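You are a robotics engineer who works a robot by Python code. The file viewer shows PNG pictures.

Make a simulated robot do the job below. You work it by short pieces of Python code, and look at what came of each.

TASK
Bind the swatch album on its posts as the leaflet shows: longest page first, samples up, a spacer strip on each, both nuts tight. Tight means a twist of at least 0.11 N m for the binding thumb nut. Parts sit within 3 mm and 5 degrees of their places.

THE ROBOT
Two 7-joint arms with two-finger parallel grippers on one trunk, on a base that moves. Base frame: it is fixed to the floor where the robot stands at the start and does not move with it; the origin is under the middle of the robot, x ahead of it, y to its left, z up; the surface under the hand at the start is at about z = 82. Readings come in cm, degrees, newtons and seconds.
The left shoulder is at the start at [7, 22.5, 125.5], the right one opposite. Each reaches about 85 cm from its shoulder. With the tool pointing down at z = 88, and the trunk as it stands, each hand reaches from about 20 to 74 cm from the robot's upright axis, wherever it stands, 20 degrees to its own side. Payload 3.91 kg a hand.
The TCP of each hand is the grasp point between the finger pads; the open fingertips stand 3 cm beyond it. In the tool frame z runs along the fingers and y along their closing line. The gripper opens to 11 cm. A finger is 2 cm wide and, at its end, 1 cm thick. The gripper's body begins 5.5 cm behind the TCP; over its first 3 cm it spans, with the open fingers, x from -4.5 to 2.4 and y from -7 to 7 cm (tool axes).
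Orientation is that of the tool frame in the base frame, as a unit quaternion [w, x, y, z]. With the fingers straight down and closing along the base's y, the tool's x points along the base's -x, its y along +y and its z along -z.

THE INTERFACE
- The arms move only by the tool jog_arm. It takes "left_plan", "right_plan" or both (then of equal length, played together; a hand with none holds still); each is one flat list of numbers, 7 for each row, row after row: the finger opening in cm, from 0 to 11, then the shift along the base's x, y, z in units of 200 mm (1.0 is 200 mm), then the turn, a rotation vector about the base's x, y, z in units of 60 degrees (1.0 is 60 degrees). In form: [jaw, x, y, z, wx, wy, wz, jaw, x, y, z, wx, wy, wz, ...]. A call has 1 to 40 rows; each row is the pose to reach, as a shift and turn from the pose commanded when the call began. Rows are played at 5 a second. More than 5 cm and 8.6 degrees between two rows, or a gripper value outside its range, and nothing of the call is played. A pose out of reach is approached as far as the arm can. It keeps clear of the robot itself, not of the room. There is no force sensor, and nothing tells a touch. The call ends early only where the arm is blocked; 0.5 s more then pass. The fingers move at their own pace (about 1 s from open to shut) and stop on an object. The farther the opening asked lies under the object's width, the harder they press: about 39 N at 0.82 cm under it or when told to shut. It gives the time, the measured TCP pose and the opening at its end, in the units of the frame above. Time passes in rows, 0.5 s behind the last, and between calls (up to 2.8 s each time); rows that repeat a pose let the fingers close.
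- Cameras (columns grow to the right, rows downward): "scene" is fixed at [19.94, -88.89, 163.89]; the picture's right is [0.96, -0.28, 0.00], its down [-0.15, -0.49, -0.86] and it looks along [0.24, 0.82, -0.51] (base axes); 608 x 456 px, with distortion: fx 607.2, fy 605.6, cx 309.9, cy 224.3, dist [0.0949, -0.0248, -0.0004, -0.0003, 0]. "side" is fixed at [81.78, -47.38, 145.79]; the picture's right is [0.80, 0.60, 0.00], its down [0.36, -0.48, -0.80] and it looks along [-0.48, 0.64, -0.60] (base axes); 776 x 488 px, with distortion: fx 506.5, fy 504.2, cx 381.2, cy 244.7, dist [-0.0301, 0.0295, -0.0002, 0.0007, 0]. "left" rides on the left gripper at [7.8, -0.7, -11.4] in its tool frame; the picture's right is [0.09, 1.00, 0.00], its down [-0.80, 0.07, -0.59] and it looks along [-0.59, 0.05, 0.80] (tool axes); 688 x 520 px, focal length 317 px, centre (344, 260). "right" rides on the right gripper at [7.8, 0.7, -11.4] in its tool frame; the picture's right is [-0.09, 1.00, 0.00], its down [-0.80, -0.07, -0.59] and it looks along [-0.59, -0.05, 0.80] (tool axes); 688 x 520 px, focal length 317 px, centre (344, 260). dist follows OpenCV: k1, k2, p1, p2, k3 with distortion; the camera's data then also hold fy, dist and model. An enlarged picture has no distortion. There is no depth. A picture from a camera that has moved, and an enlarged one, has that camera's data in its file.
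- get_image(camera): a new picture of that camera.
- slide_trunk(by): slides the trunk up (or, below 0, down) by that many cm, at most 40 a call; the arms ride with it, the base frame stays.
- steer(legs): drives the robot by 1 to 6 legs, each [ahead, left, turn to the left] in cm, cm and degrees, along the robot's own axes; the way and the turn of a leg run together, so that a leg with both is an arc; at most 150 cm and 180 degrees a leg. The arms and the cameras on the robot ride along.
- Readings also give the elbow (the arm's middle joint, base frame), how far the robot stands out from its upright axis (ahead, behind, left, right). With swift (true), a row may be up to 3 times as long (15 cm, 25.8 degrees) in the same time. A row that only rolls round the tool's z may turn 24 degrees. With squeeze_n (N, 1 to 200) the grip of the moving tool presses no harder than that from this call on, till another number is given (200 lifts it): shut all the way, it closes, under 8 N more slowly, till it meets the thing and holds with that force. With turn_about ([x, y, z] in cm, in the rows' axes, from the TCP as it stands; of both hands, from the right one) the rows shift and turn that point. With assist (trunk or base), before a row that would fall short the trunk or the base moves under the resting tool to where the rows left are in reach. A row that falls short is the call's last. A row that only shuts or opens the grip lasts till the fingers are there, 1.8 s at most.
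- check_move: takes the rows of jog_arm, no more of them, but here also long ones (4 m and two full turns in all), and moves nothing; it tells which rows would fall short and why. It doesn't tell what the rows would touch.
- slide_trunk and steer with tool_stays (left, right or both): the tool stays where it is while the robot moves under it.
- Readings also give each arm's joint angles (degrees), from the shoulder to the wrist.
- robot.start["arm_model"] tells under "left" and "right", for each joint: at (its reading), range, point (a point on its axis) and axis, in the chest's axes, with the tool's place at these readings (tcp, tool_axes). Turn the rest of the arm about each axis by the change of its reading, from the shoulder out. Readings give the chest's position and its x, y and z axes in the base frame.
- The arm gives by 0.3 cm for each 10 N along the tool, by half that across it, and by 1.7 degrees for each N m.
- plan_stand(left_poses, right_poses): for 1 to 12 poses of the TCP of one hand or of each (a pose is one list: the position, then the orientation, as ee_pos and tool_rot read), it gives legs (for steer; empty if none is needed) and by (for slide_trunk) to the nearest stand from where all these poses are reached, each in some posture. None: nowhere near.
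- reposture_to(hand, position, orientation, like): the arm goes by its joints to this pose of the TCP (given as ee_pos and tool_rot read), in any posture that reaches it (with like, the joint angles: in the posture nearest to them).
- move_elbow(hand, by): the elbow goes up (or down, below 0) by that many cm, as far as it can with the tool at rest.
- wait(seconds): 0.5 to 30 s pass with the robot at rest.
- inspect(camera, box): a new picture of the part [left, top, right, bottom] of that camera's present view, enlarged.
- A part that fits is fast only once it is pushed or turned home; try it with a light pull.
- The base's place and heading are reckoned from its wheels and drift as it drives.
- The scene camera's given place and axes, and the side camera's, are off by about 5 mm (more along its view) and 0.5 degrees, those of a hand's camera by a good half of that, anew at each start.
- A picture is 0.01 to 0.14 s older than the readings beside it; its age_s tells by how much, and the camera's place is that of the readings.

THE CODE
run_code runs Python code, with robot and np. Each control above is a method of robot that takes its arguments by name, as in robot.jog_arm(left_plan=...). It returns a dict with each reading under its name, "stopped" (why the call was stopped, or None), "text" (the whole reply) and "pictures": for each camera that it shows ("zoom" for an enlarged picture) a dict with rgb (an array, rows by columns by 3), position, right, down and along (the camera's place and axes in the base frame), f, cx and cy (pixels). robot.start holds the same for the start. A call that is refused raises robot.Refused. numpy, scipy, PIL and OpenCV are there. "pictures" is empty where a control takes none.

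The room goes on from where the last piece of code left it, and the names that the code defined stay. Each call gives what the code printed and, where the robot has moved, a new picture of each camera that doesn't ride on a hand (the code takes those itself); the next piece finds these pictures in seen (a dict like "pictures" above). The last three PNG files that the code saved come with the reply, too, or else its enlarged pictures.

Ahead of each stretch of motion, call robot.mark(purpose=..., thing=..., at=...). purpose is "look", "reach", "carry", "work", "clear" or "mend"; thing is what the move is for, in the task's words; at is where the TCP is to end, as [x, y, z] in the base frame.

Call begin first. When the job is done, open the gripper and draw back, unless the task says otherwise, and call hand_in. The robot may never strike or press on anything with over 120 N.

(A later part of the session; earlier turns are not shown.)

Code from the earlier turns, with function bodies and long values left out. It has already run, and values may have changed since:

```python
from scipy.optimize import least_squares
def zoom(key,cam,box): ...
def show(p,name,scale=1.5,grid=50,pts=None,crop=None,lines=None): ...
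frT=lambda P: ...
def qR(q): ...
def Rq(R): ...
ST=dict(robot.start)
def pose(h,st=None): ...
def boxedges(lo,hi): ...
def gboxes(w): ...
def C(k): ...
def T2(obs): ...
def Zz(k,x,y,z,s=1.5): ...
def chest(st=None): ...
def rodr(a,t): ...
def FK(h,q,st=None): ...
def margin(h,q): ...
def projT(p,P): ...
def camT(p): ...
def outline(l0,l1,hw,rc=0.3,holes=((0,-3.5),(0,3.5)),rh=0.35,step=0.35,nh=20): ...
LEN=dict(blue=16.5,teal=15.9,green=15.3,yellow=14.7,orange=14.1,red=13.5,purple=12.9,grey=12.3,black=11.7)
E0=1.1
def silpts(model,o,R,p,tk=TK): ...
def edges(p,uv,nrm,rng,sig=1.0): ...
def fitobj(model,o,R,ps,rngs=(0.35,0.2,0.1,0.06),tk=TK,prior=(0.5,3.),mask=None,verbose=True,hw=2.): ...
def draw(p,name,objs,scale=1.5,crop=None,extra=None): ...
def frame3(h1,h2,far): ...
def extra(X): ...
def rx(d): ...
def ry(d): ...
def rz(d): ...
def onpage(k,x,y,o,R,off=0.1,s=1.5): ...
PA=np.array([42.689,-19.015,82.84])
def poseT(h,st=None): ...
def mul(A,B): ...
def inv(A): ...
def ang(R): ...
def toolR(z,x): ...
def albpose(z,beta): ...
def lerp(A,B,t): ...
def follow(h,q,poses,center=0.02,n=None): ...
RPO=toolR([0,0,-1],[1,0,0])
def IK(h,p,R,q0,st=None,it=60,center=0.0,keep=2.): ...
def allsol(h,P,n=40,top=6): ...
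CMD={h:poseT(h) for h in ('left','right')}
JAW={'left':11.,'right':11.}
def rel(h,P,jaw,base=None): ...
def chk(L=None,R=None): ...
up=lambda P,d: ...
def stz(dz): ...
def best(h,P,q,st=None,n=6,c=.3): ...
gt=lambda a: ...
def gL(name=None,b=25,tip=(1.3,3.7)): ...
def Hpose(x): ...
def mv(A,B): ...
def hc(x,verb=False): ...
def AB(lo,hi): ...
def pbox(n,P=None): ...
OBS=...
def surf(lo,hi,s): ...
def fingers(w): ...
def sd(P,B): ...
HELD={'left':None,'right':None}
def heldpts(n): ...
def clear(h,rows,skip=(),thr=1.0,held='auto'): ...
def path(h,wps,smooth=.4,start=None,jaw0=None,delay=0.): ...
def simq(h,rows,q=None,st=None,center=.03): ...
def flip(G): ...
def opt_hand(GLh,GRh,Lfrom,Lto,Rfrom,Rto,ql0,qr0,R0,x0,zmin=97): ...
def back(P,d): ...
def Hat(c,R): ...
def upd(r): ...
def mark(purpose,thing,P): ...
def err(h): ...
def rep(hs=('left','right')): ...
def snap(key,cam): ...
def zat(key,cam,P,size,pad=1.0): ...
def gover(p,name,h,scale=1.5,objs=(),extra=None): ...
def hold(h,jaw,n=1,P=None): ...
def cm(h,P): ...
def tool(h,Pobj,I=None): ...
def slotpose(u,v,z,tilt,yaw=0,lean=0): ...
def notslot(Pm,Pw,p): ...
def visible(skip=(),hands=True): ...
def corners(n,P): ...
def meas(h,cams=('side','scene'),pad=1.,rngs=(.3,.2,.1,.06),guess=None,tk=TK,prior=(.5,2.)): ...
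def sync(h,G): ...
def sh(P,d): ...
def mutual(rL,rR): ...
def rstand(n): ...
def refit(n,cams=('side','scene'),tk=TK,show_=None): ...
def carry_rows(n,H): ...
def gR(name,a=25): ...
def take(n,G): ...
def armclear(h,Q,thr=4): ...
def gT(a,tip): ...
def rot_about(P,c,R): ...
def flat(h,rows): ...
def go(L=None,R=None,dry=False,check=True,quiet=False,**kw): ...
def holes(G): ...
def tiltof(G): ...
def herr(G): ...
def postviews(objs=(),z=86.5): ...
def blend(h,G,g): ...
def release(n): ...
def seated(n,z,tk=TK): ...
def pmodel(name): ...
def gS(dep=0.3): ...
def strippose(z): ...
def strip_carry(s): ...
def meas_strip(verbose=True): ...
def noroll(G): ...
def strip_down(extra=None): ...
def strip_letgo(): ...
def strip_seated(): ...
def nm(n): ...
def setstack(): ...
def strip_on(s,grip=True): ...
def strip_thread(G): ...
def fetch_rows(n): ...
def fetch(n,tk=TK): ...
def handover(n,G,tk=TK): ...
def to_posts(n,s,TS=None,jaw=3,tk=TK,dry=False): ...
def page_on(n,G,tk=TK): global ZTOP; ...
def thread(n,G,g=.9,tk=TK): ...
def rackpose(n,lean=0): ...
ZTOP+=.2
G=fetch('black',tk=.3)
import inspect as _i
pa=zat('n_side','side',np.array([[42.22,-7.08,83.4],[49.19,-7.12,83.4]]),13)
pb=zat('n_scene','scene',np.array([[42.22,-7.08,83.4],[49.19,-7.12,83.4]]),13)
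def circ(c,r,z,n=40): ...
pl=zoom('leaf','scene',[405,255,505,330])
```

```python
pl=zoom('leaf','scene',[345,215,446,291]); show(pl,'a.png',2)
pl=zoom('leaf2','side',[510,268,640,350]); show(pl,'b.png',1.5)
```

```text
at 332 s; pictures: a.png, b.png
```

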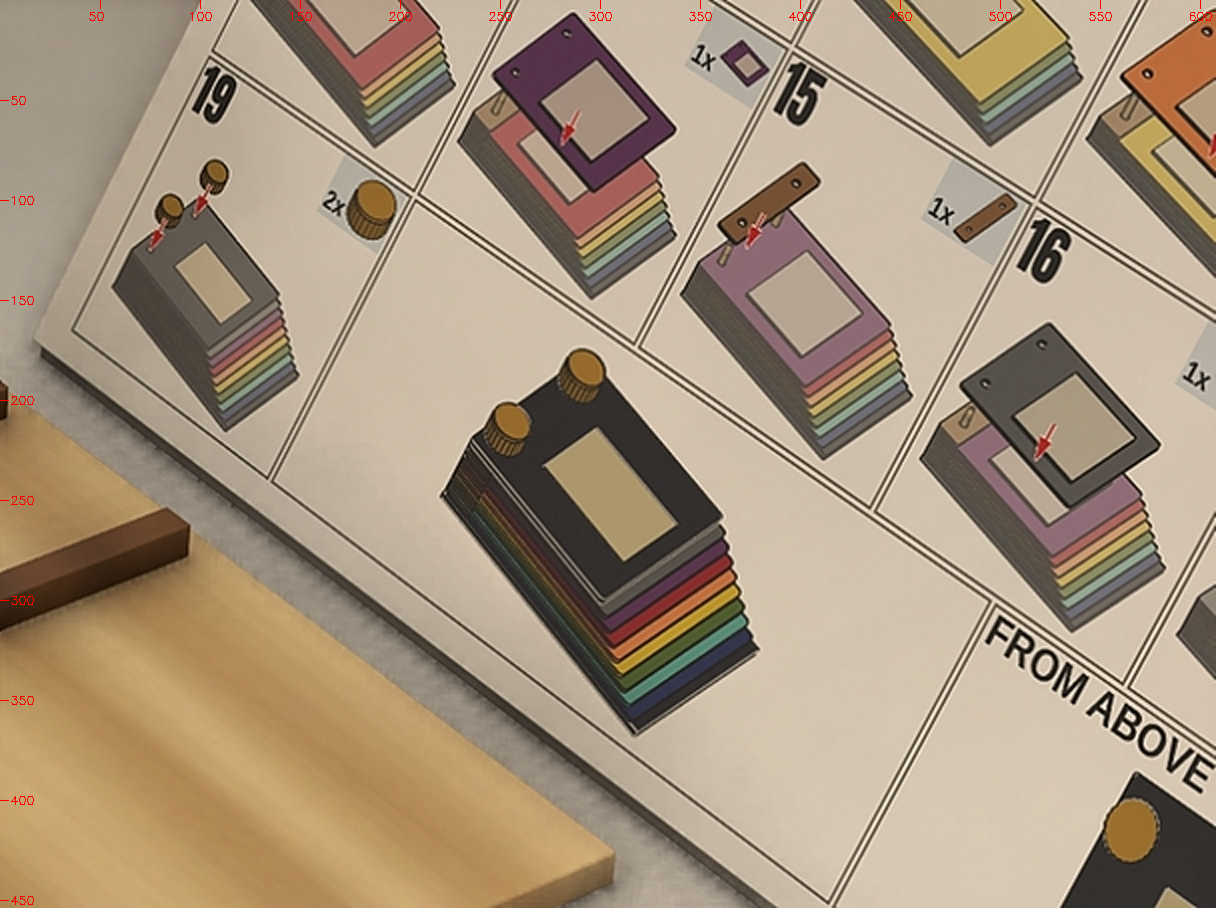

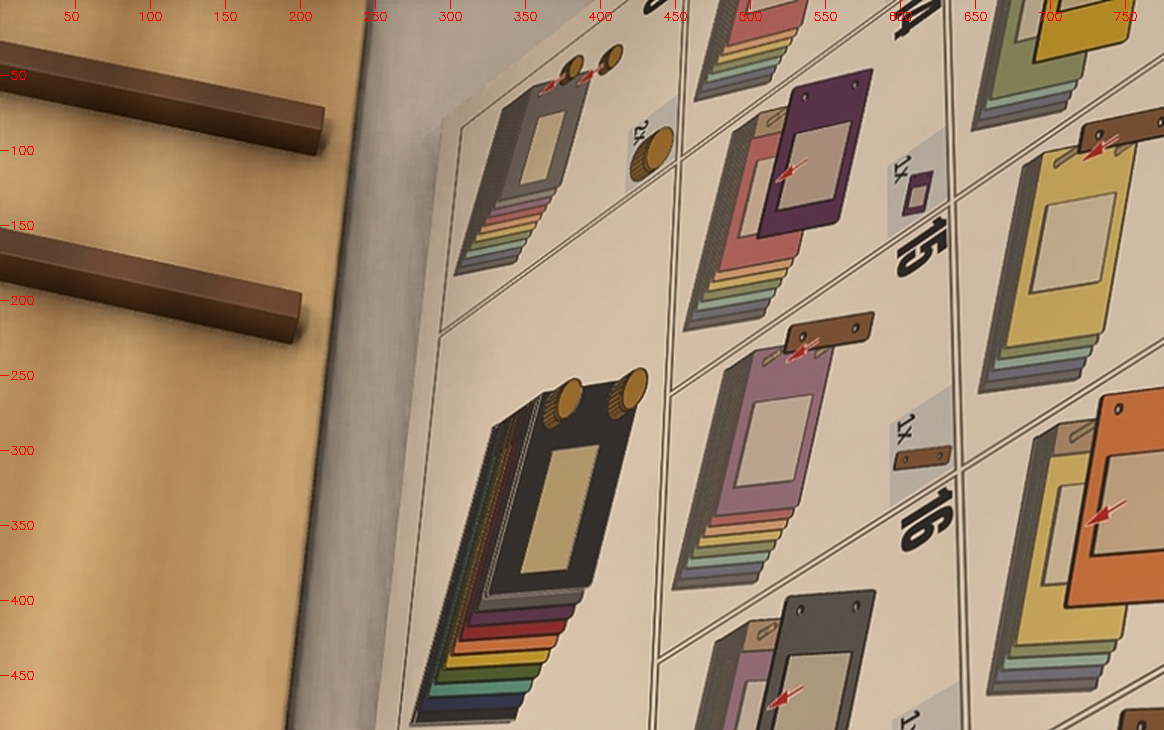

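```python
def nutpts(p,c,rt,rb,h,R=np.eye(3)):
    """c: bottom centre. returns 3D pts, tangents, kind (0 top rim, 1 bottom arc, 2 sides)"""
    d=R.T@(camT(p)-c); a0=np.arctan2(d[1],d[0]); P=[];T=[];K=[]
    for t in np.linspace(0,2*np.pi,48,endpoint=False):
        P.append([rt*np.cos(a0+t),rt*np.sin(a0+t),h]);T.append([-np.sin(a0+t),np.cos(a0+t),0]);K.append(0)
    for t in np.linspace(-1.4,1.4,28):
        P.append([rb*np.cos(a0+t),rb*np.sin(a0+t),0]);T.append([-np.sin(a0+t),np.cos(a0+t),0]);K.append(1)
    for s in (-1,1):
        for z in np.linspace(.1,.8,6)*h:
            P.append([rb*np.cos(a0+s*np.pi/2),rb*np.sin(a0+s*np.pi/2),z]);T.append([0,0,1]);K.append(2)
    return np.array(P)@R.T+c,np.array(T)@R.T,np.array(K)
def fitnut(ps,c,dims=(1.2,1.23,1.1),free=(0,1,2),rngs=(.2,.1,.06),mask=None,R=np.eye(3)):
    x0=np.r_[c,dims].astype(float); free=list(free); x=x0.copy()
    for rc in rngs:
        data=[]
        for p in ps:
            P,T,K=nutpts(p,x[:3],*x[3:],R); uv=projT(p,P); tg=projT(p,P+.02*T)-uv; tg/=np.linalg.norm(tg,axis=1)[:,None]+1e-9; nr=np.c_[-tg[:,1],tg[:,0]]
            sc=p['f']/np.linalg.norm(camT(p)-x[:3]); d,g,ok=edges(p,uv,nr,max(2.,rc*sc))
            if mask is not None: ok&=mask(P,p)
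            data.append((p,ok,uv+d[:,None]*nr,nr,sc))
        def f(y,raw=False):
            xx=x.copy(); xx[free]=y
            r=[(((projT(p,nutpts(p,xx[:3],*xx[3:],R)[0])-q)*nr).sum(1)/sc/(rc*.2))[ok] for p,ok,q,nr,sc in data]
            return r if raw else np.concatenate(r+[(y-x0[free])/.5])
        x[free]=least_squares(f,x[free],loss='cauchy').x
    print('  nut',x.round(3),[(int((np.abs(r*rc*.2)<.025).sum()),len(r)) for r in f(x[free],True)]); return x
def drawnut(p,file,xs,R=np.eye(3),extra=None):
    E=[nutpts(p,x[:3],*x[3:],R)[0] for x in xs]+([np.atleast_2d(extra)] if extra is not None else [])
    draw(p,file,[],extra=np.vstack(E))
N2=fitnut([pa,pb],[49.19,-7.12,82.8],free=range(6))
N1=fitnut([pa],[42.22,-7.08,N2[2]],N2[3:],free=(0,1))
N2s=fitnut([pa],N2[:3],N2[3:],free=(0,1))
drawnut(pa,'a.png',[N1,N2]); drawnut(pb,'b.png',[N2])
```

```text
  nut [49.222 -7.104 82.848  1.177  1.227  1.055] [(77, 87), (77, 86)]
  nut [42.227 -7.106 82.848  1.177  1.227  1.055] [(73, 87)]
  nut [49.219 -7.092 82.848  1.177  1.227  1.055] [(80, 87)]
at 332 s; pictures: a.png, b.png
```

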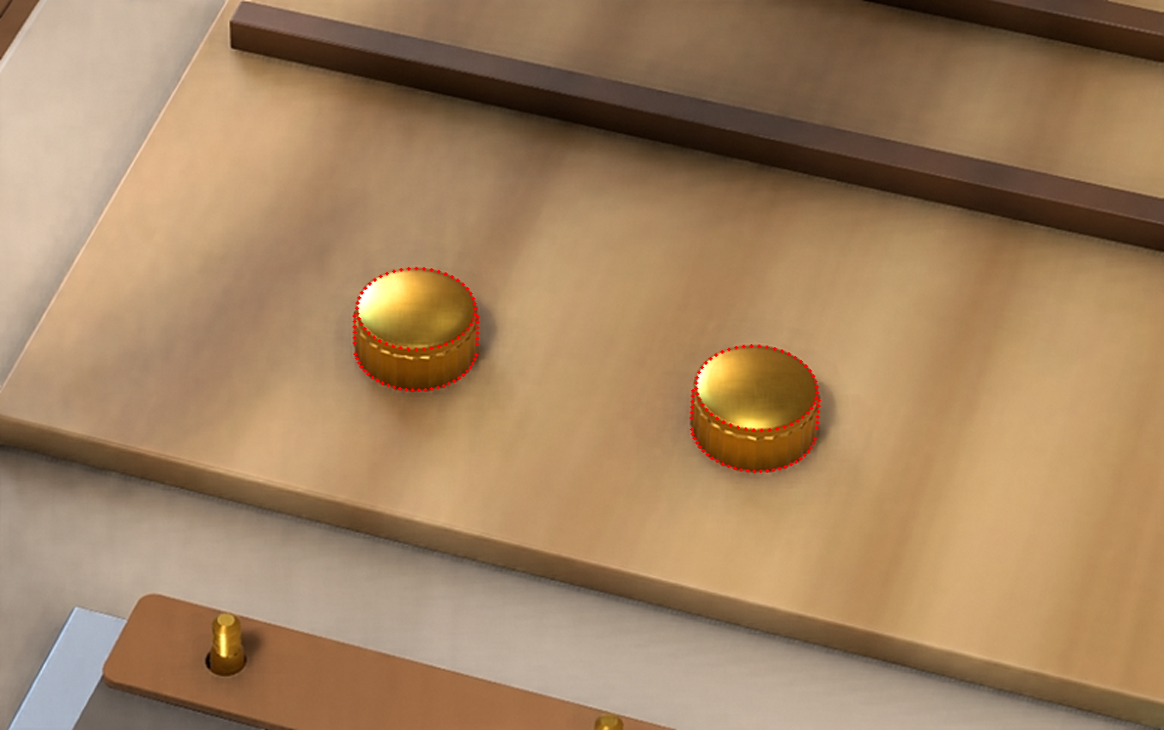

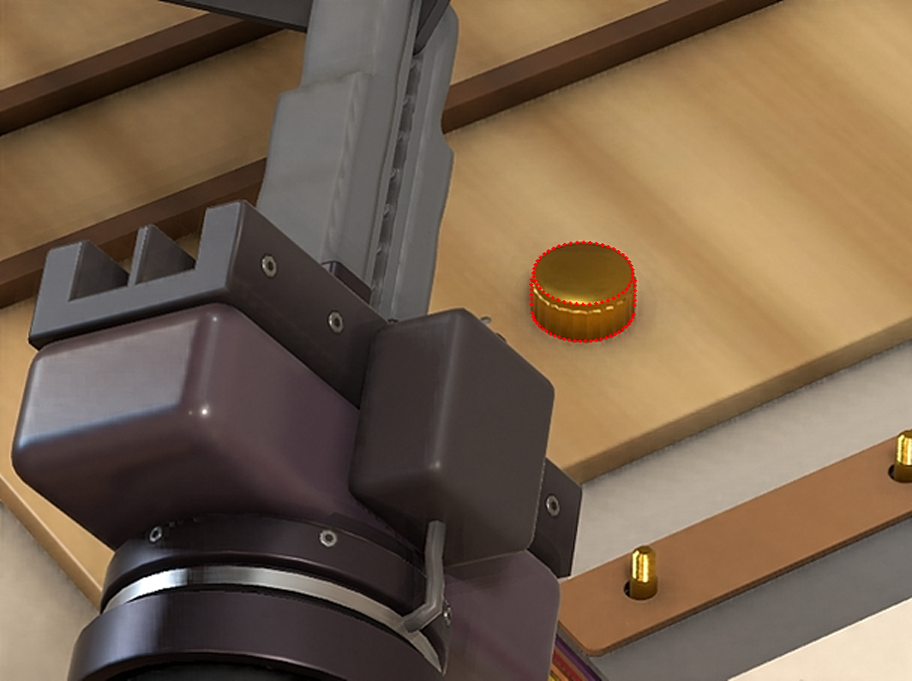

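```python
ZN=86.05
def npose(c,z,yaw): return np.array([c[0],c[1],z]),rz(yaw)@RPO
for yaw in (140,150,160):
    TS=cm('left',npose(N1,ZN,yaw))
    rL,rR=to_posts('black',None,TS=TS,jaw=3.6,tk=.3,dry=True)
    Q=simq('left',rL+path('left',[(npose(PA,90,yaw),3,10)],start=TS))
    print(len(rL),len(rR))
print(robot.start['arm_model']['left'].keys() if isinstance(robot.start['arm_model']['left'],dict) else robot.start['arm_model']['left'])
print(robot.start['arm_model']['left'])
print(ST)
```

```text
[0.0, 0.0, 1.0, -0.001]\nright_width: 11.03\nright_joint angles: [154.1, 10.4, -110.7, 120.3, -46.2, 49.6, -151.6]\nright_elbow: [20.45, -26.24, 152.13]\ntrunk travel left (down, up): [-75.0, 19.0]\nrobot x, y, heading: [0.22, 0.02, -0.1]\nstands out: [40.4, 26.5, 53.6, 33.1]\nchest position: [0.29, 0.2, 125.54]\nchest axes: [[1.0, 0.0, -0.0026], [0.0, 1.0, -0.0017], [0.0026, 0.0017, 1.0]]', 'time': 332.0, 'left_ee_pos': [43.26, 9.68, 104.59], 'left_tool_rot': [0.086, 0.344, 0.723, -0.592], 'left_width': 0.2, 'left_joint angles': [61.5, 54.5, -82.5, 91.2, -47.5, 53.5, 82.6], 'left_elbow': [23.76, 45.81, 124.69], 'right_ee_pos': [40.21, -6.9, 101.0], 'right_tool_rot': [0.381, -0.039, 0.569, 0.727], 'right_width': 0.17, 'right_joint angles': [13.0, 51.0, -69.8, 96.3, 28.2, 50.5, 105.1], 'right_elbow': [12.16, -44.57, 113.71], 'trunk travel left (down, up)': [-83.0, 11.0], 'robot x, y, heading': [0.22, 0.02, -0.1], 'stands out': [54.6, 26.5, 52.8, 52.2], 'chest position': [0.37, -0.03, 133.51], 'chest axes': [[1.0, 0.0, -0.0033], [0.0, 1.0, -0.0001], [0.0033, 0.0001, 1.0]], 'pictures': {'scene': {'position': array([ 19.94, -88.89, 163.89]), 'right': array([ 0.959, -0.284,  0.   ]), 'down': array([-0.145, -0.492, -0.859]), 'along': array([ 0.243,  0.823, -0.513]), 'f': 607.2, 'cx':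 309.9, 'cy': 224.3, 'fy': 605.6, 'dist': array([ 0.095, -0.025, -0.   , -0.   ,  0.   ]), 'model': 'radial', 'age_s': 0.046, 'rgb': array([[[ 33,  24,  21],
        [ 33,  24,  22],
        [ 32,  23,  22],
        ...,
        [231, 207, 180],
        [231, 207, 181],
        [229, 205, 179]],

       [[ 39,  28,  26],
        [ 37,  27,  25],
        [ 35,  25,  24],
        ...,
        [230, 205, 179],
        [230, 206, 180],
        [230, 206, 180]],

       [[ 38,  27,  25],
        [ 37,  26,  25],
        [ 36,  25,  25],
        ...,
        [230, 205, 179],
        [231, 207, 181],
        [229, 204, 178]],

       ...,

       [[ 47,  36,  27],
        [ 48,  37,  29],
        [ 46,  35,  27],
        ...,
        [246, 228, 205],
        [246, 228, 205],
        [246, 229, 206]],

       [[ 45,  34,  27],
        [ 47,  36,  28],
        [ 47,  36,  29],
        ...,
        [247, 230, 206],
        [249, 231, 208],
        [248, 231, 208]],

       [[ 46,  36,  28],
        [ 46,  36,  29],
        [ 46,  36,  29],
        ...,
        [249, 232, 207],
        [249, 231, 208],
        [249, 233, 210]]], shape=(456, 608, 3), dtype=uint8)}, 'right': {'position': array([ 22.96,   3.44, 128.25]), 'right': array([ 0.089,  0.996, -0.001]), 'down': array([ 0.801, -0.071,  0.594]), 'along': array([ 0.592, -0.054, -0.804]), 'f': 317.1, 'cx': 344.0, 'cy': 260.0, 'age_s': 0.032, 'rgb': array([[[137,  99,  69],
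        [135,  97,  66],
        [133,  95,  65],
        ...,
        [110,  83,  57],
        [113,  85,  59],
        [114,  85,  59]],

       [[136,  97,  67],
        [135,  96,  66],
        [135,  97,  66],
        ...,
        [109,  83,  58],
        [110,  83,  58],
        [111,  83,  58]],

       [[135,  97,  66],
        [136,  97,  66],
        [139, 100,  68],
        ...,
        [104,  78,  54],
        [104,  78,  54],
        [106,  79,  55]],

       ...,

       [[ 68,  50,  47],
        [ 69,  52,  50],
        [ 68,  52,  49],
        ...,
        [ 74,  58,  58],
        [ 74,  58,  58],
        [ 74,  59,  59]],

       [[ 71,  53,  50],
        [ 71,  55,  51],
        [ 71,  55,  52],
        ...,
        [ 74,  58,  58],
        [ 72,  56,  56],
        [ 71,  56,  57]],

       [[ 72,  55,  53],
        [ 71,  55,  52],
        [ 72,  56,  53],
        ...,
        [ 73,  57,  57],
        [ 72,  55,  56],
        [ 72,  56,  57]]], shape=(520, 688, 3), dtype=uint8)}, 'left': {'position': array([ 27.43,  36.52, 119.83]), 'right': array([-0.092,  0.996, -0.003]), 'down': array([0.801, 0.076, 0.594]), 'along': array([ 0.592,  0.052, -0.804]), 'f': 317.1, 'cx': 344.0, 'cy': 260.0, 'age_s': 0.023, 'rgb': array([[[177, 131,  87],
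        [180, 133,  90],
        [179, 132,  90],
        ...,
        [159, 160, 160],
        [160, 160, 161],
        [158, 159, 160]],

       [[178, 132,  88],
        [179, 133,  90],
        [181, 134,  92],
        ...,
        [160, 160, 161],
        [160, 160, 161],
        [160, 160, 161]],

       [[177, 131,  87],
        [178, 131,  88],
        [179, 131,  89],
        ...,
        [159, 160, 161],
        [160, 160, 161],
        [160, 159, 160]],

       ...,

       [[ 87,  70,  67],
        [ 90,  72,  70],
        [ 87,  69,  67],
        ...,
        [ 68,  55,  53],
        [ 67,  53,  52],
        [ 66,  52,  50]],

       [[ 97,  79,  74],
        [ 99,  80,  76],
        [ 97,  78,  74],
        ...,
        [ 69,  57,  54],
        [ 64,  51,  49],
        [ 64,  51,  49]],

       [[109,  90,  83],
        [108,  89,  83],
        [110,  90,  85],
        ...,
        [ 74,  61,  58],
        [ 69,  56,  53],
        [ 66,  54,  51]]], shape=(520, 688, 3), dtype=uint8)}, 'side': {'position': array([ 81.78, -47.38, 145.79]), 'right': array([0.799, 0.601, 0.   ]), 'down': array([ 0.362, -0.481, -0.798]), 'along': array([-0.48 ,  0.638, -0.602]), 'f': 506.5, 'cx': 381.2, 'cy': 244.7, 'fy': 504.2, 'dist': array([-0.03 ,  0.029, -0.   ,  0.001,  0.   ]), 'model': 'radial', 'age_s': 0.043, 'rgb': array([[[ 84,  66,  59],
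        [ 86,  68,  61],
        [ 85,  68,  60],
        ...,
        [205, 180, 154],
        [208, 183, 156],
        [205, 181, 155]],

       [[ 85,  65,  61],
        [ 84,  65,  60],
        [ 86,  68,  61],
        ...,
        [205, 180, 154],
        [205, 180, 153],
        [206, 181, 154]],

       [[ 85,  64,  61],
        [ 85,  65,  61],
        [ 85,  66,  60],
        ...,
        [204, 179, 153],
        [207, 181, 156],
        [206, 180, 154]],

       ...,

       [[226, 167, 116],
        [222, 164, 113],
        [218, 161, 110],
        ...,
        [218, 192, 163],
        [216, 190, 161],
        [217, 190, 162]],

       [[222, 164, 113],
        [219, 162, 110],
        [219, 162, 110],
        ...,
        [217, 191, 161],
        [217, 191, 161],
        [217, 190, 161]],

       [[220, 161, 110],
        [221, 163, 111],
        [220, 163, 112],
        ...,
        [217, 191, 161],
        [217, 191, 160],
        [216, 190, 161]]], shape=(488, 776, 3), dtype=uint8)}}, 'arm_model': {'left': {'at': [2.32, 130.63, -4.28, 128.19, -61.17, 29.99, 133.83], 'range': [[-66.0, 170.0], [-23.0, 147.0], [-147.0, 147.0], [2.0, 144.0], [-84.0, 84.0], [-115.0, 115.0], [-172.0, 172.0]], 'point': [[6.67, 15.29, 0.06], [6.67, 22.29, 0.07], [6.42, 29.11, 5.94], [7.83, 45.13, 19.6], [31.88, 34.11, 8.82], [34.51, 36.83, 2.34], [34.54, 36.83, -3.16]], 'axis': [[0.0, -1.0, -0.0017], [0.9991, -0.0001, 0.043], [0.028, -0.7579, -0.6518], [-0.042, 0.6506, -0.7583], [-0.5955, -0.6257, -0.5039], [-0.7231, 0.6908, -0.0033], [-0.0055, -0.0011, 1.0]], 'slides': [False, False, False, False, False, False, False], 'tcp': [34.61, 36.85, -16.66], 'tool_axes': [[-1.0, -0.0023, -0.0056], [-0.0024, 1.0, 0.001], [0.0055, 0.0011, -1.0]]}, 'right': {'at': [154.11, 10.4, -110.69, 120.32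, -46.17, 49.6, -151.6], 'range': [[-66.0, 170.0], [-23.0, 147.0], [-147.0, 147.0], [2.0, 144.0], [-84.0, 84.0], [-115.0, 115.0], [-172.0, 172.0]], 'point': [[6.67, -15.71, 0.01], [6.67, -22.71, 0.0], [10.51, -24.35, 7.97], [20.27, -26.33, 26.57], [24.89, -0.46, 15.36], [29.93, 2.27, 10.53], [29.96, 2.28, 5.03]], 'axis': [[0.0, -1.0, -0.0017], [0.9008, 0.0007, -0.4343], [0.4272, -0.182, 0.8857], [-0.815, 0.3467, 0.4643], [0.5664, 0.3073, 0.7647], [-0.4761, 0.8794, -0.0008], [0.0047, 0.0016, -1.0]], 'slides': [False, False, False, False, False, False, False], 'tcp': [30.02, 2.3, -8.47], 'tool_axes': [[-1.0, -0.0005, -0.0047], [-0.0005, 1.0, 0.0016], [0.0047, 0.0016, -1.0]]}}, "left joints allow a turn about the tool's z of": [290.0, -100.0], "right joints allow a turn about the tool's z of": [120.0, -300.0]}
at 332 s; pictures: none, as the robot has not moved
```

```python
for yaw in (140,155):
    TS=cm('left',npose(N1,ZN,yaw))
    rL,rR=to_posts('black',None,TS=TS,jaw=3.6,tk=.3,dry=True)
    Q=simq('left',rL+path('left',[(npose(PA,90,yaw),3,10)],start=TS))
    print(len(rL),len(rR))
print([l for l in ST['text'].split('\n') if 'allow' in l], [k for k in ST.keys()])
```

```text
{('fing', 'nut1'): (-0.02, 16)} {} {'hands': (11.74, 0), 'left-black': (0.86, 0)}
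 sim left 19 rows; end [  68.   22. -101.   86.  -69.  -19.  130.] min margin [98. 45. 46. 41. 10. 58. 38.] err 0.0
{}
 sim left 28 rows; end [ 73.  -0. -99.  64. -74. -12. 132.] min margin [97. 23. 46. 41. 10. 58. 38.] err 0.0
19 12
{('fing', 'nut1'): (0.04, 17)} {} {'hands': (11.74, 0), 'left-black': (0.86, 0)}
 sim left 20 rows; end [ 66.  22. -98.  85. -71. -21. 144.] min margin [101.  45.  49.  40.   8.  58.  24.] err 0.0
{}
 sim left 29 rows; end [ 71.   0. -96.  64. -76. -15. 145.] min margin [99. 23. 49. 40.  8. 58. 24.] err 0.0
20 12
[] ['stopped', 'text', 'time', 'left_ee_pos', 'left_tool_rot', 'left_width', 'left_joint angles', 'left_elbow', 'right_ee_pos', 'right_tool_rot', 'right_width', 'right_joint angles', 'right_elbow', 'trunk travel left (down, up)', 'robot x, y, heading', 'stands out', 'chest position', 'chest axes', 'pictures', 'arm_model', "left joints allow a turn about the tool's z of", "right joints allow a turn about the tool's z of"]
at 332 s; pictures: none, as the robot has not moved
```

```python
YN=97
for k,N in (('nut1',N1),('nut2',N2)): OBS[k]=(np.array([N[0],N[1],83.35]),rz(YN),np.array([1.2,1.2,.55]))
TS=cm('left',npose(N1,ZN+.1,YN))
G=to_posts('black',None,TS=TS,jaw=3.9,tk=.3)
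rep()
postviews([(pmodel('black'),*G)])
gover(zat('n','side',N1[:3]+[0,0,1],8),'c.png','left')
```

```text
{('fing', 'nut1'): (0.65, 15.5)} {} {'hands': (11.74, 0), 'left-black': (0.86, 0)}
 sim left 18 rows; end [  74.   20. -109.   87.  -64.  -14.   91.] min margin [91. 43. 38. 46. 15. 58. 78.] err 0.0
{}
  fit d [-0.028  0.115 -0.05   0.095  0.159  0.06 ] inl [(129, 147), (140, 145)]
([[0.06, 0.05, 87.64], [0.07, 0.04, 87.63]], (9.8, -0.0))
left at [42.32 -7.12 86.23] err [ 0.19 -0.01  0.08] [ 0.    0.   -0.05] w 3.93 q [  74.   20. -109.   88.  -64.  -14.   92.]
right at [ 39.13 -29.4   89.35] err [ 0.07 -0.05 -0.26] [ 0.13 -0.12 -0.13] w 0.16 q [  6.  51. -62.  89.  27.  27. 125.]
t 337.9 chest [0.46, -0.13, 133.41] stopped None
at 338 s; pictures: scene, side, a.png, b.png, c.png
```

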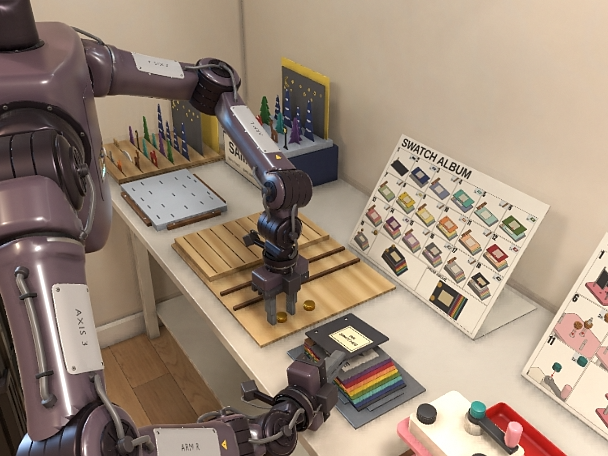

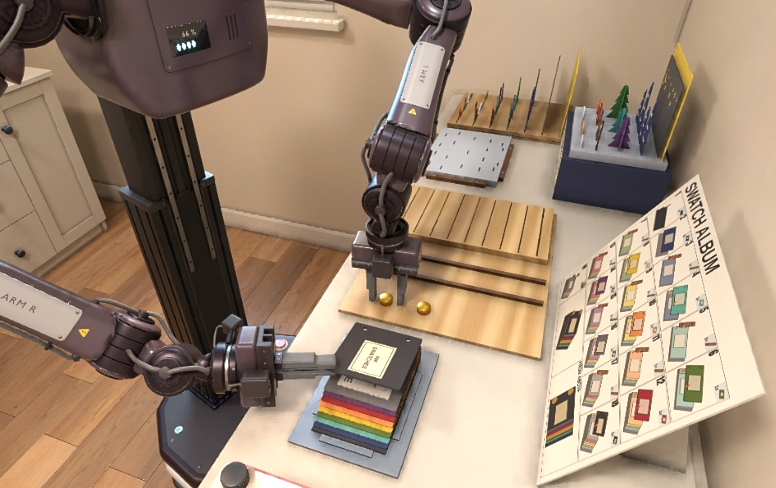

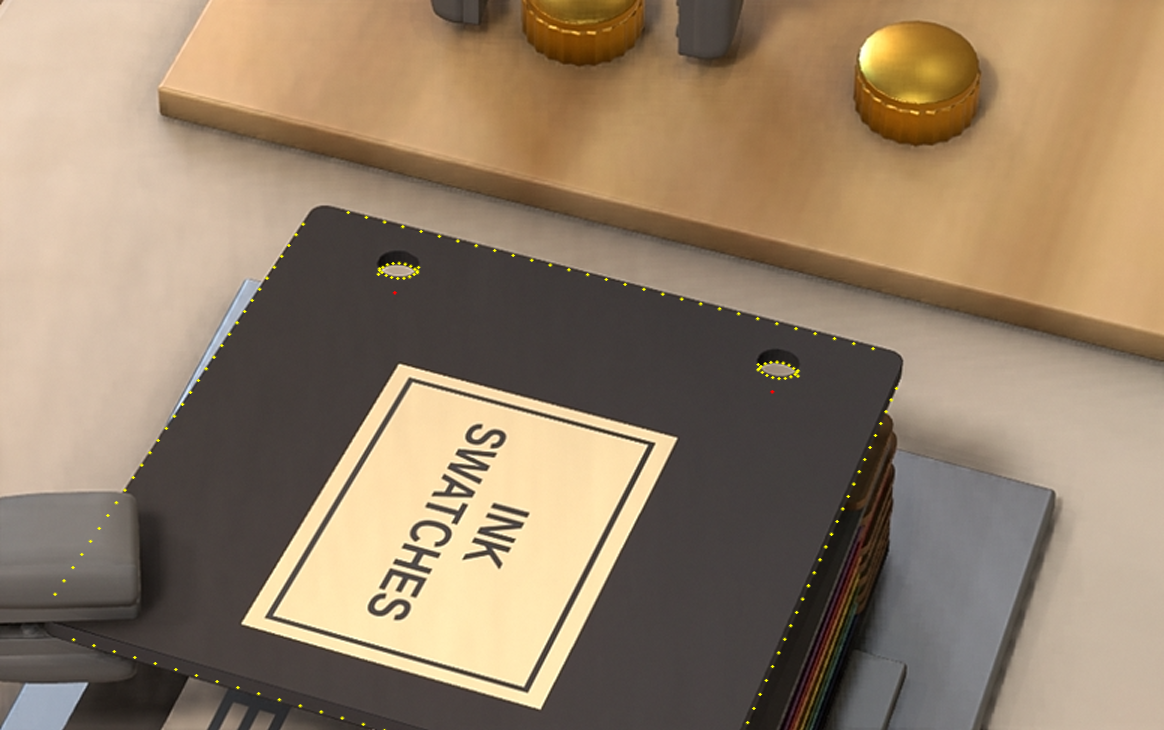

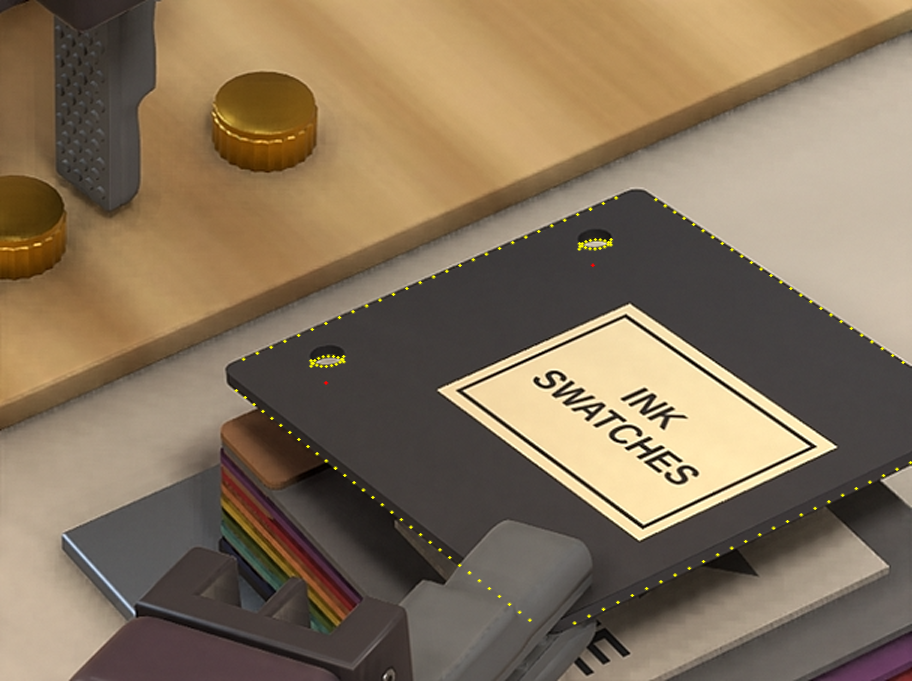

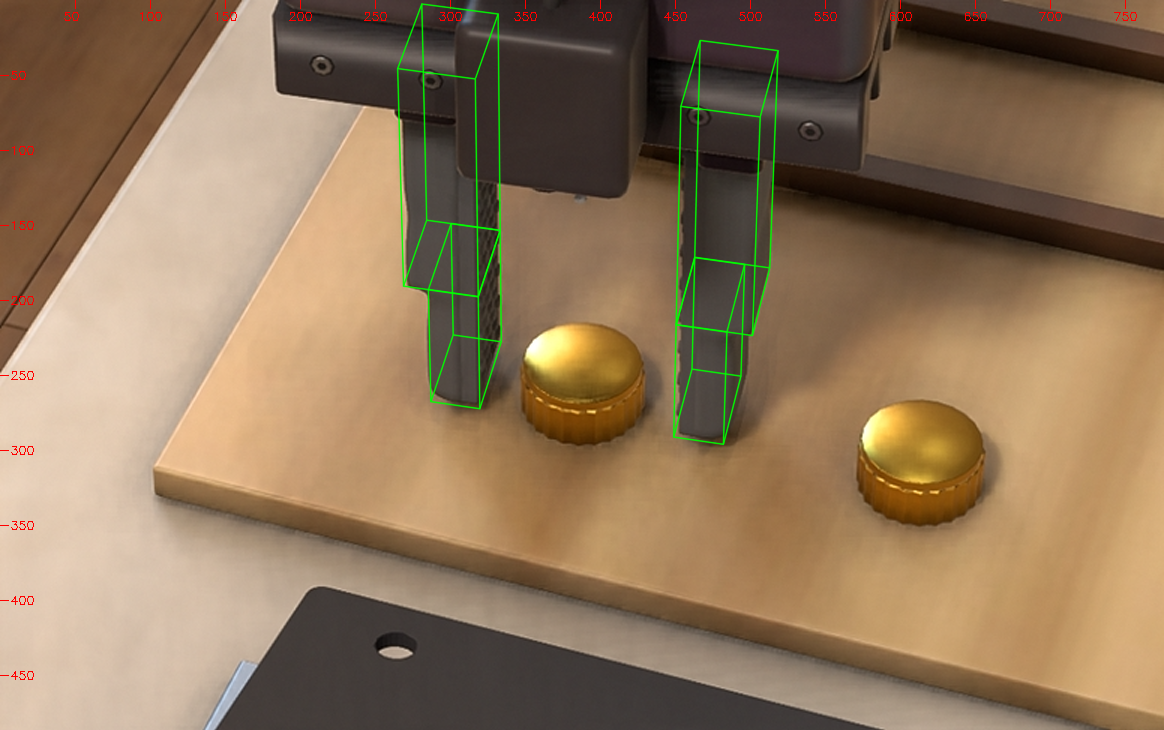

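```python
n='black'
blend('right',G,.9)
d=gR(n)[0][0]; zf=86.48; b=max(10,np.degrees(np.arcsin((88.55-zf)/d))); print(d,b,E0)
rR=path('right',[(tool('right',albpose(87.45,10)),0,1.5,5),(tool('right',albpose(86.8,10)),0,1.4,5),(tool('right',albpose(zf,b)),0,1.0,5)],smooth=.2); print(clear('right',rR,skip=['postA','postB'],thr=.8))
mark('carry','front cover',rR[-1][0]); go(R=rR)
G,ps=meas('right',tk=.3); print(herr(G))
postviews([(pmodel('black'),*G)])
```

```text
10.4678547852221 11.405313812992565 1.1
{('held', 'stack'): (0.12, 5)}
right at [ 38.87 -29.34  88.68] err [-0.14 -0.   -0.03] [ 0.15 -0.31 -0.13] w 0.16 q [  6.  50. -62.  87.  27.  27. 124.]
t 339.3 chest [0.47, -0.13, 133.41] stopped None
  fit d [-0.025  0.01   0.046  0.01   0.076  0.082] inl [(119, 125), (119, 126)]
([[-0.13, 0.0, 86.54], [-0.12, -0.01, 86.57]], (11.2, 0.2))
at 340 s; pictures: scene, side, a.png, b.png
```

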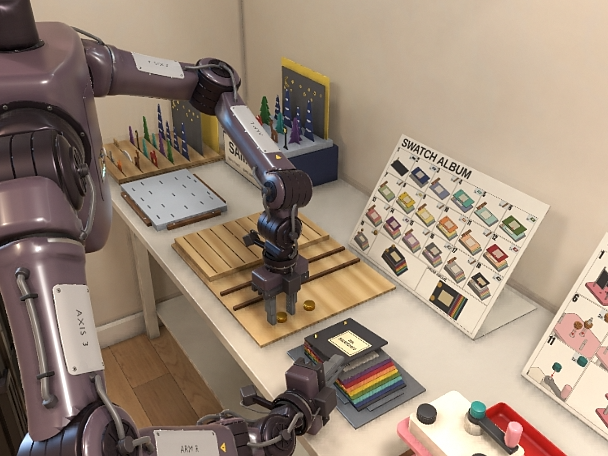

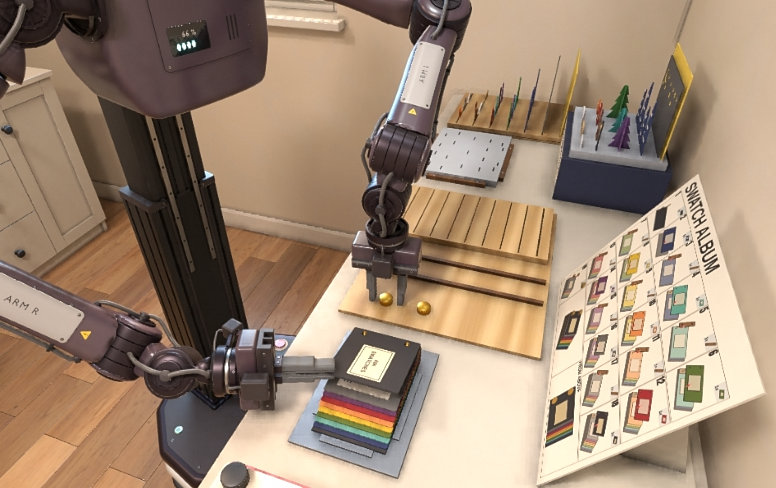

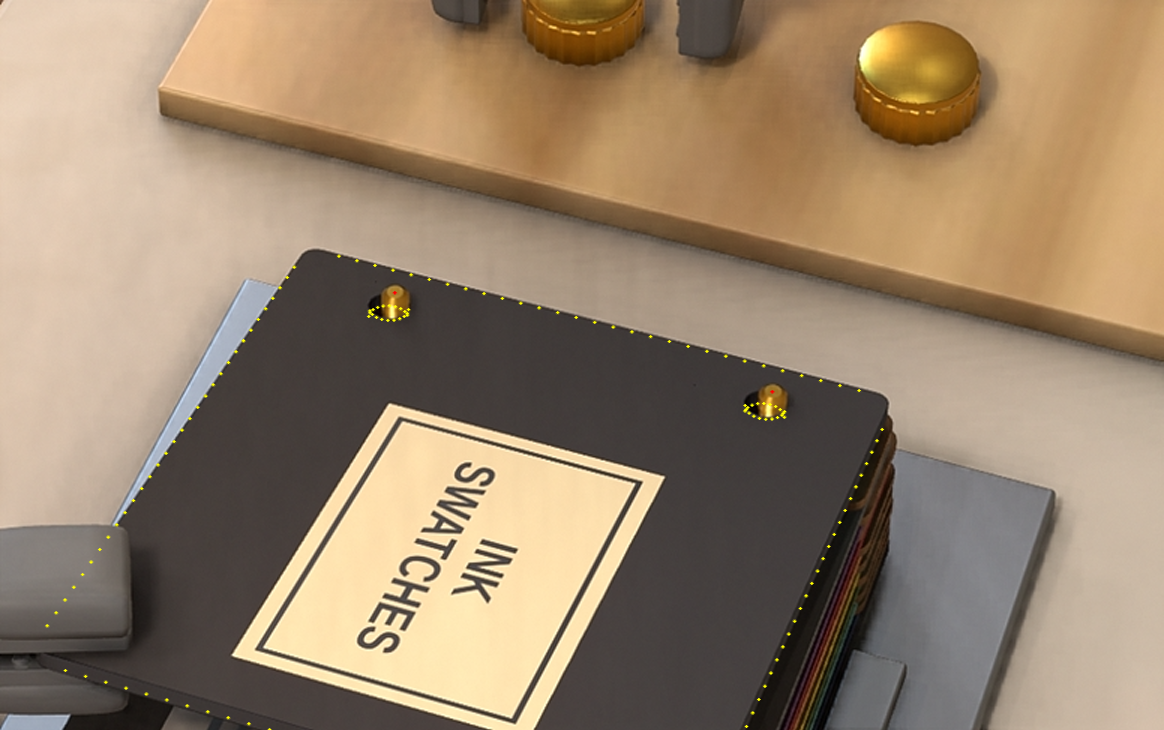

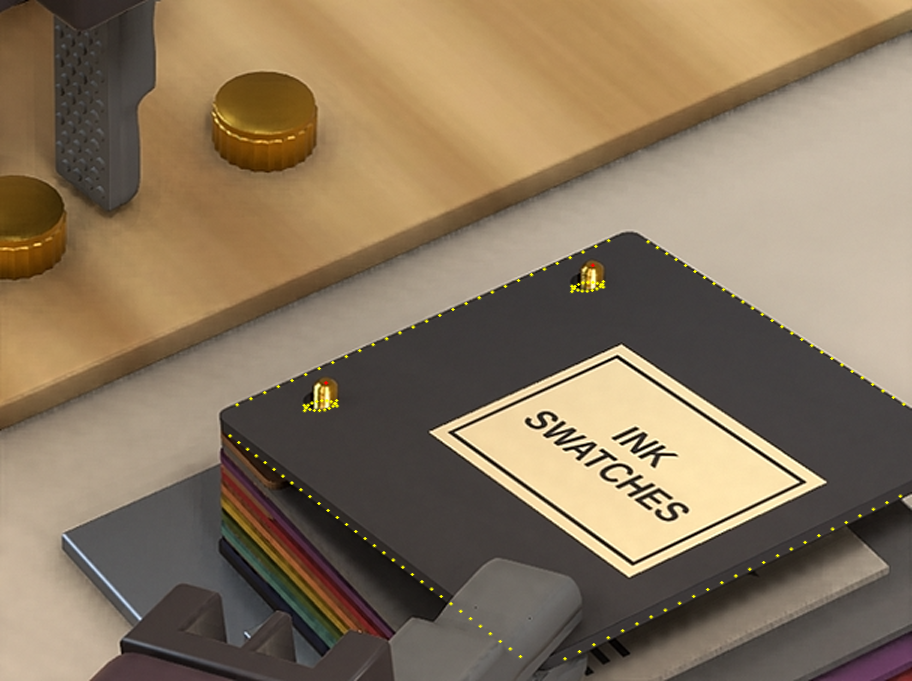

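```python
c0=CMD['right']
rR=path('right',[(sh(c0,[.13,0,-.02]),0,.6),(sh(c0,[.14,0,-.1]),0,.5)],smooth=.1)
mark('carry','front cover',rR[-1][0]); go(R=rR)
G,ps=meas('right',tk=.3); print(herr(G))
postviews([(pmodel('black'),*G)])
```

```text
right at [ 38.98 -29.4   88.5 ] err [-0.17 -0.07 -0.11] [ 0.15 -0.31 -0.13] w 0.16 q [  6.  50. -62.  87.  26.  28. 124.]
t 340.5 chest [0.46, -0.12, 133.41] stopped None
  fit d [-0.035  0.07   0.225 -0.014  0.17   0.198] inl [(120, 123), (126, 127)]
([[-0.03, -0.01, 86.55], [-0.02, -0.0, 86.57]], (11.3, 0.1))
at 341 s; pictures: scene, side, a.png, b.png
```

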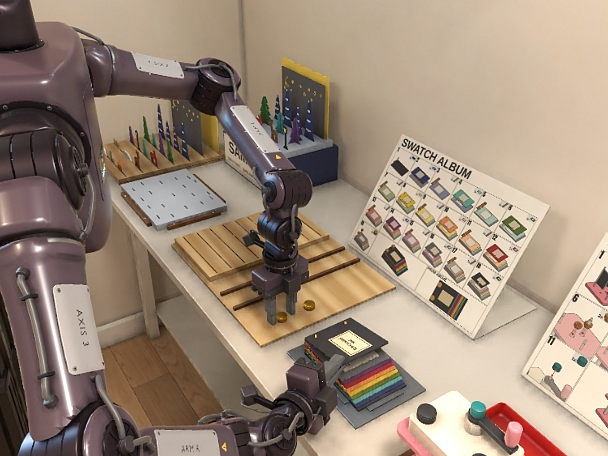

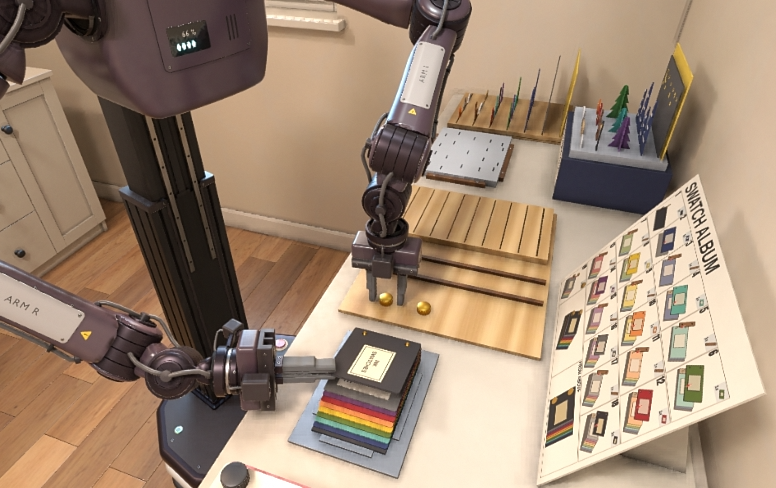

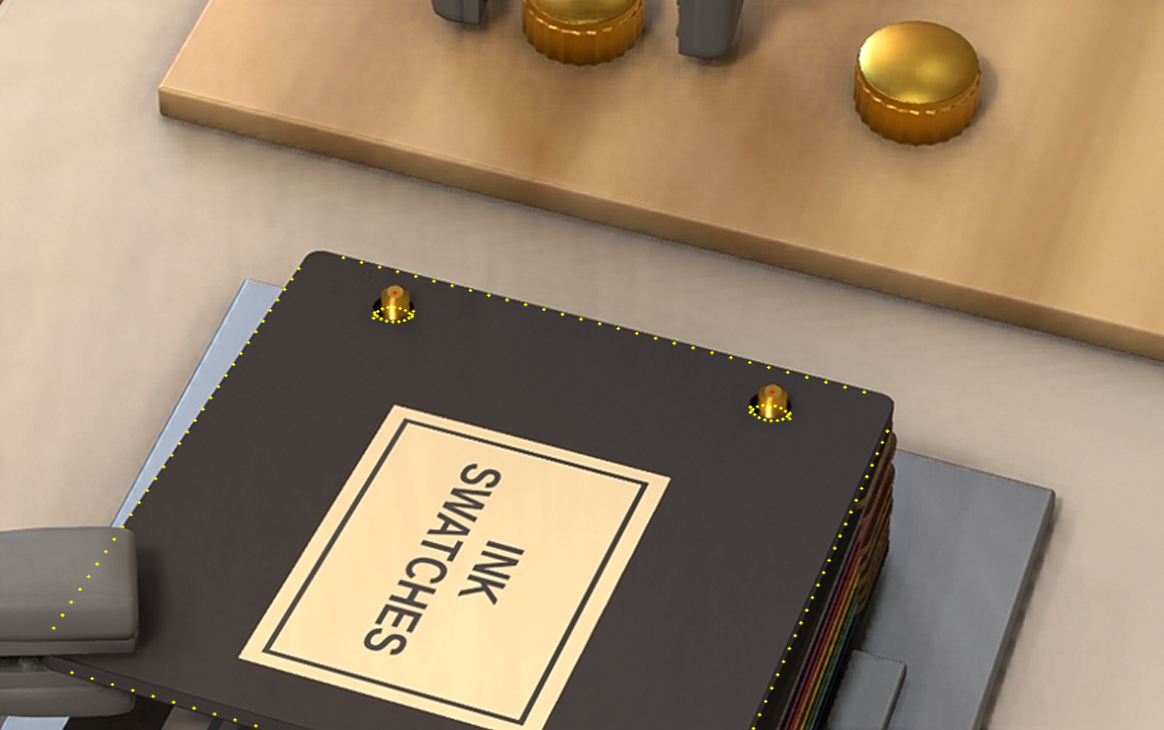

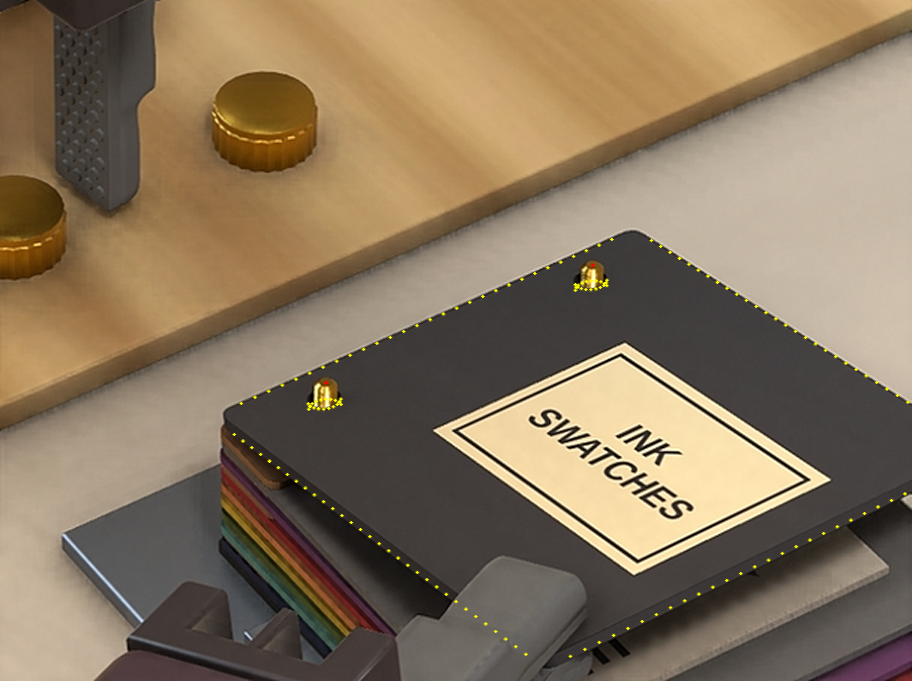

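```python
mark('clear','front cover',back(CMD['right'],4.5)); go(R=hold('right',2.2))
P=albpose(86.3,6); ps=[zat('m'+c,c,corners('black',P),8) for c in ('side','scene')]
G2=fitobj(pmodel('black'),*P,ps,mask=visible(['black','jig','stack']),rngs=(.4,.2,.1,.05),prior=(.5,3),tk=.3); print(herr(G2))
postviews([(pmodel('black'),*G2)])
```

```text
right at [ 39.02 -29.39  88.53] err [-0.12 -0.05 -0.08] [ 0.15 -0.31 -0.13] w 2.16 q [  6.  50. -62.  87.  26.  27. 124.]
t 341.4 chest [0.46, -0.13, 133.41] stopped None
  fit d [ 0.008  0.    -0.005 -1.225  0.838  0.006] inl [(94, 123), (117, 122)]
([[0.0, 0.0, 86.35], [0.01, -0.0, 86.24]], (7.2, -0.8))
at 341 s; pictures: scene, side, a.png, b.png
```

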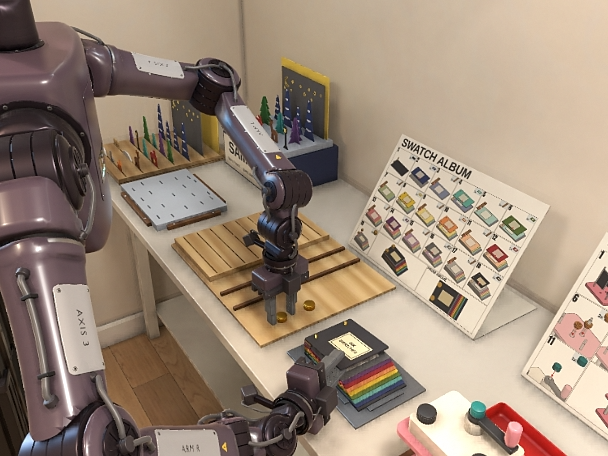

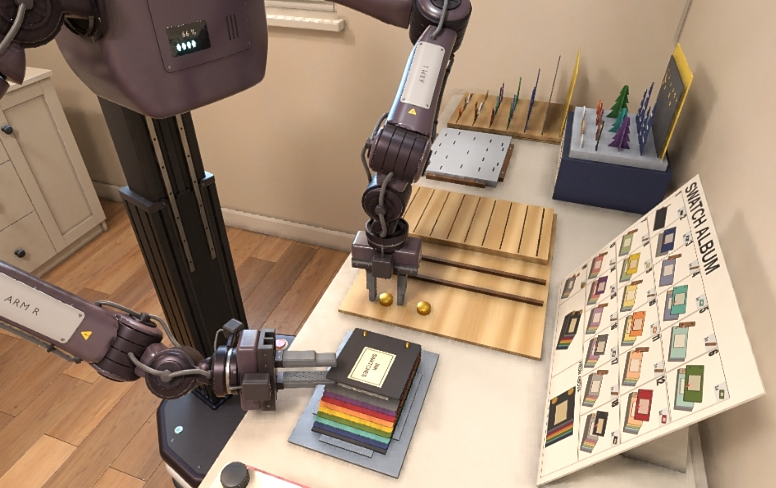

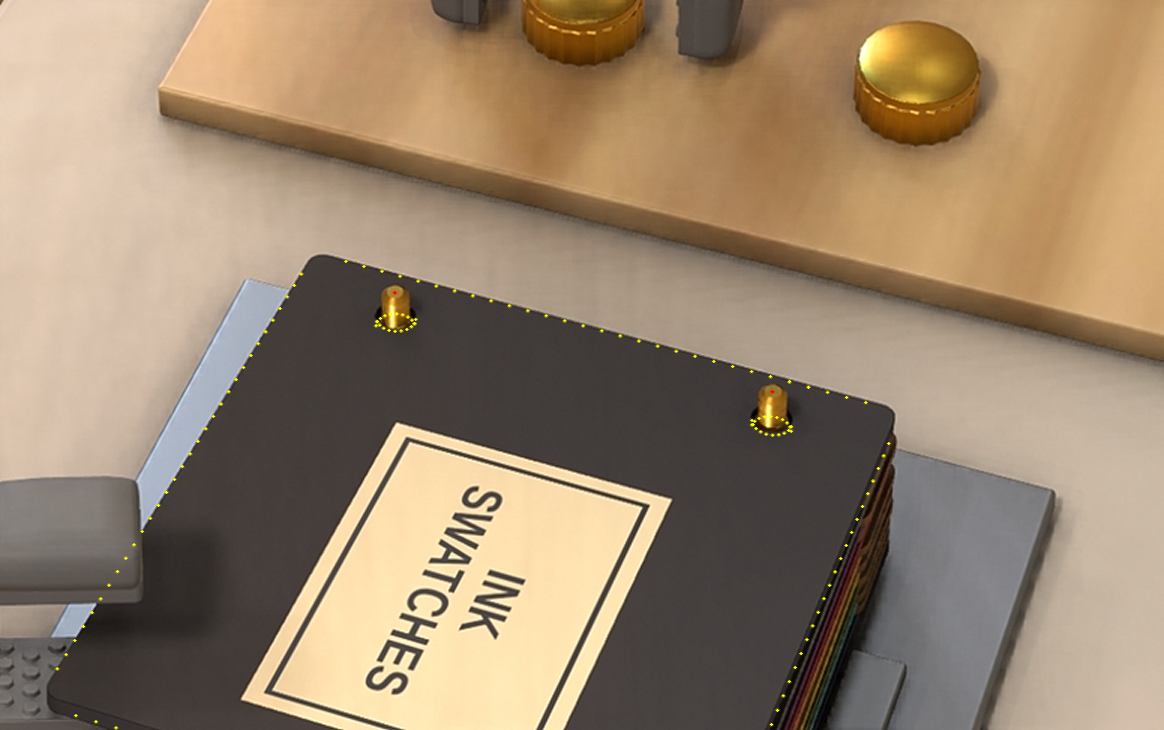

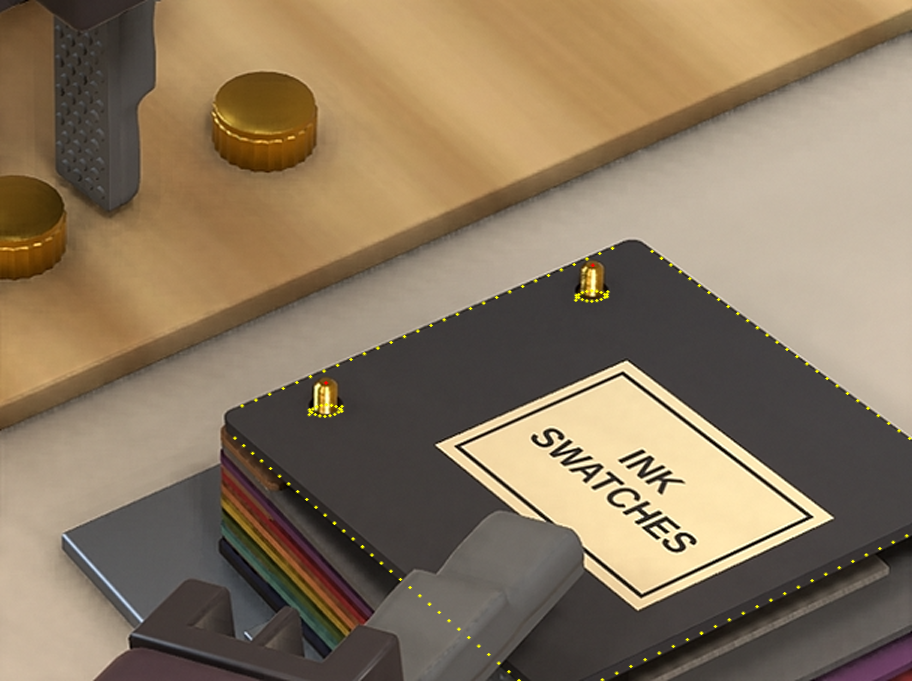

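```python
ph=zat('h','left',N1[:3]+[0,0,.8],7)
gover(ph,'a.png','left',extra=nutpts(ph,N1[:3],*N1[3:])[0])
pb=zat('n','scene',N1[:3]+[0,0,1],8); gover(pb,'b.png','left',extra=nutpts(pb,N1[:3],*N1[3:])[0])
Nh=fitnut([ph],N1[:3],N1[3:],free=(0,1))
print(poseT('left')[0], CMD['left'][0])
```

```text
nut [42.34  -7.235 82.848  1.177  1.227  1.055] [(76, 88)]
[42.314 -7.105 86.22 ] [42.127 -7.106 86.15 ]
at 341 s; pictures: a.png, b.png
```

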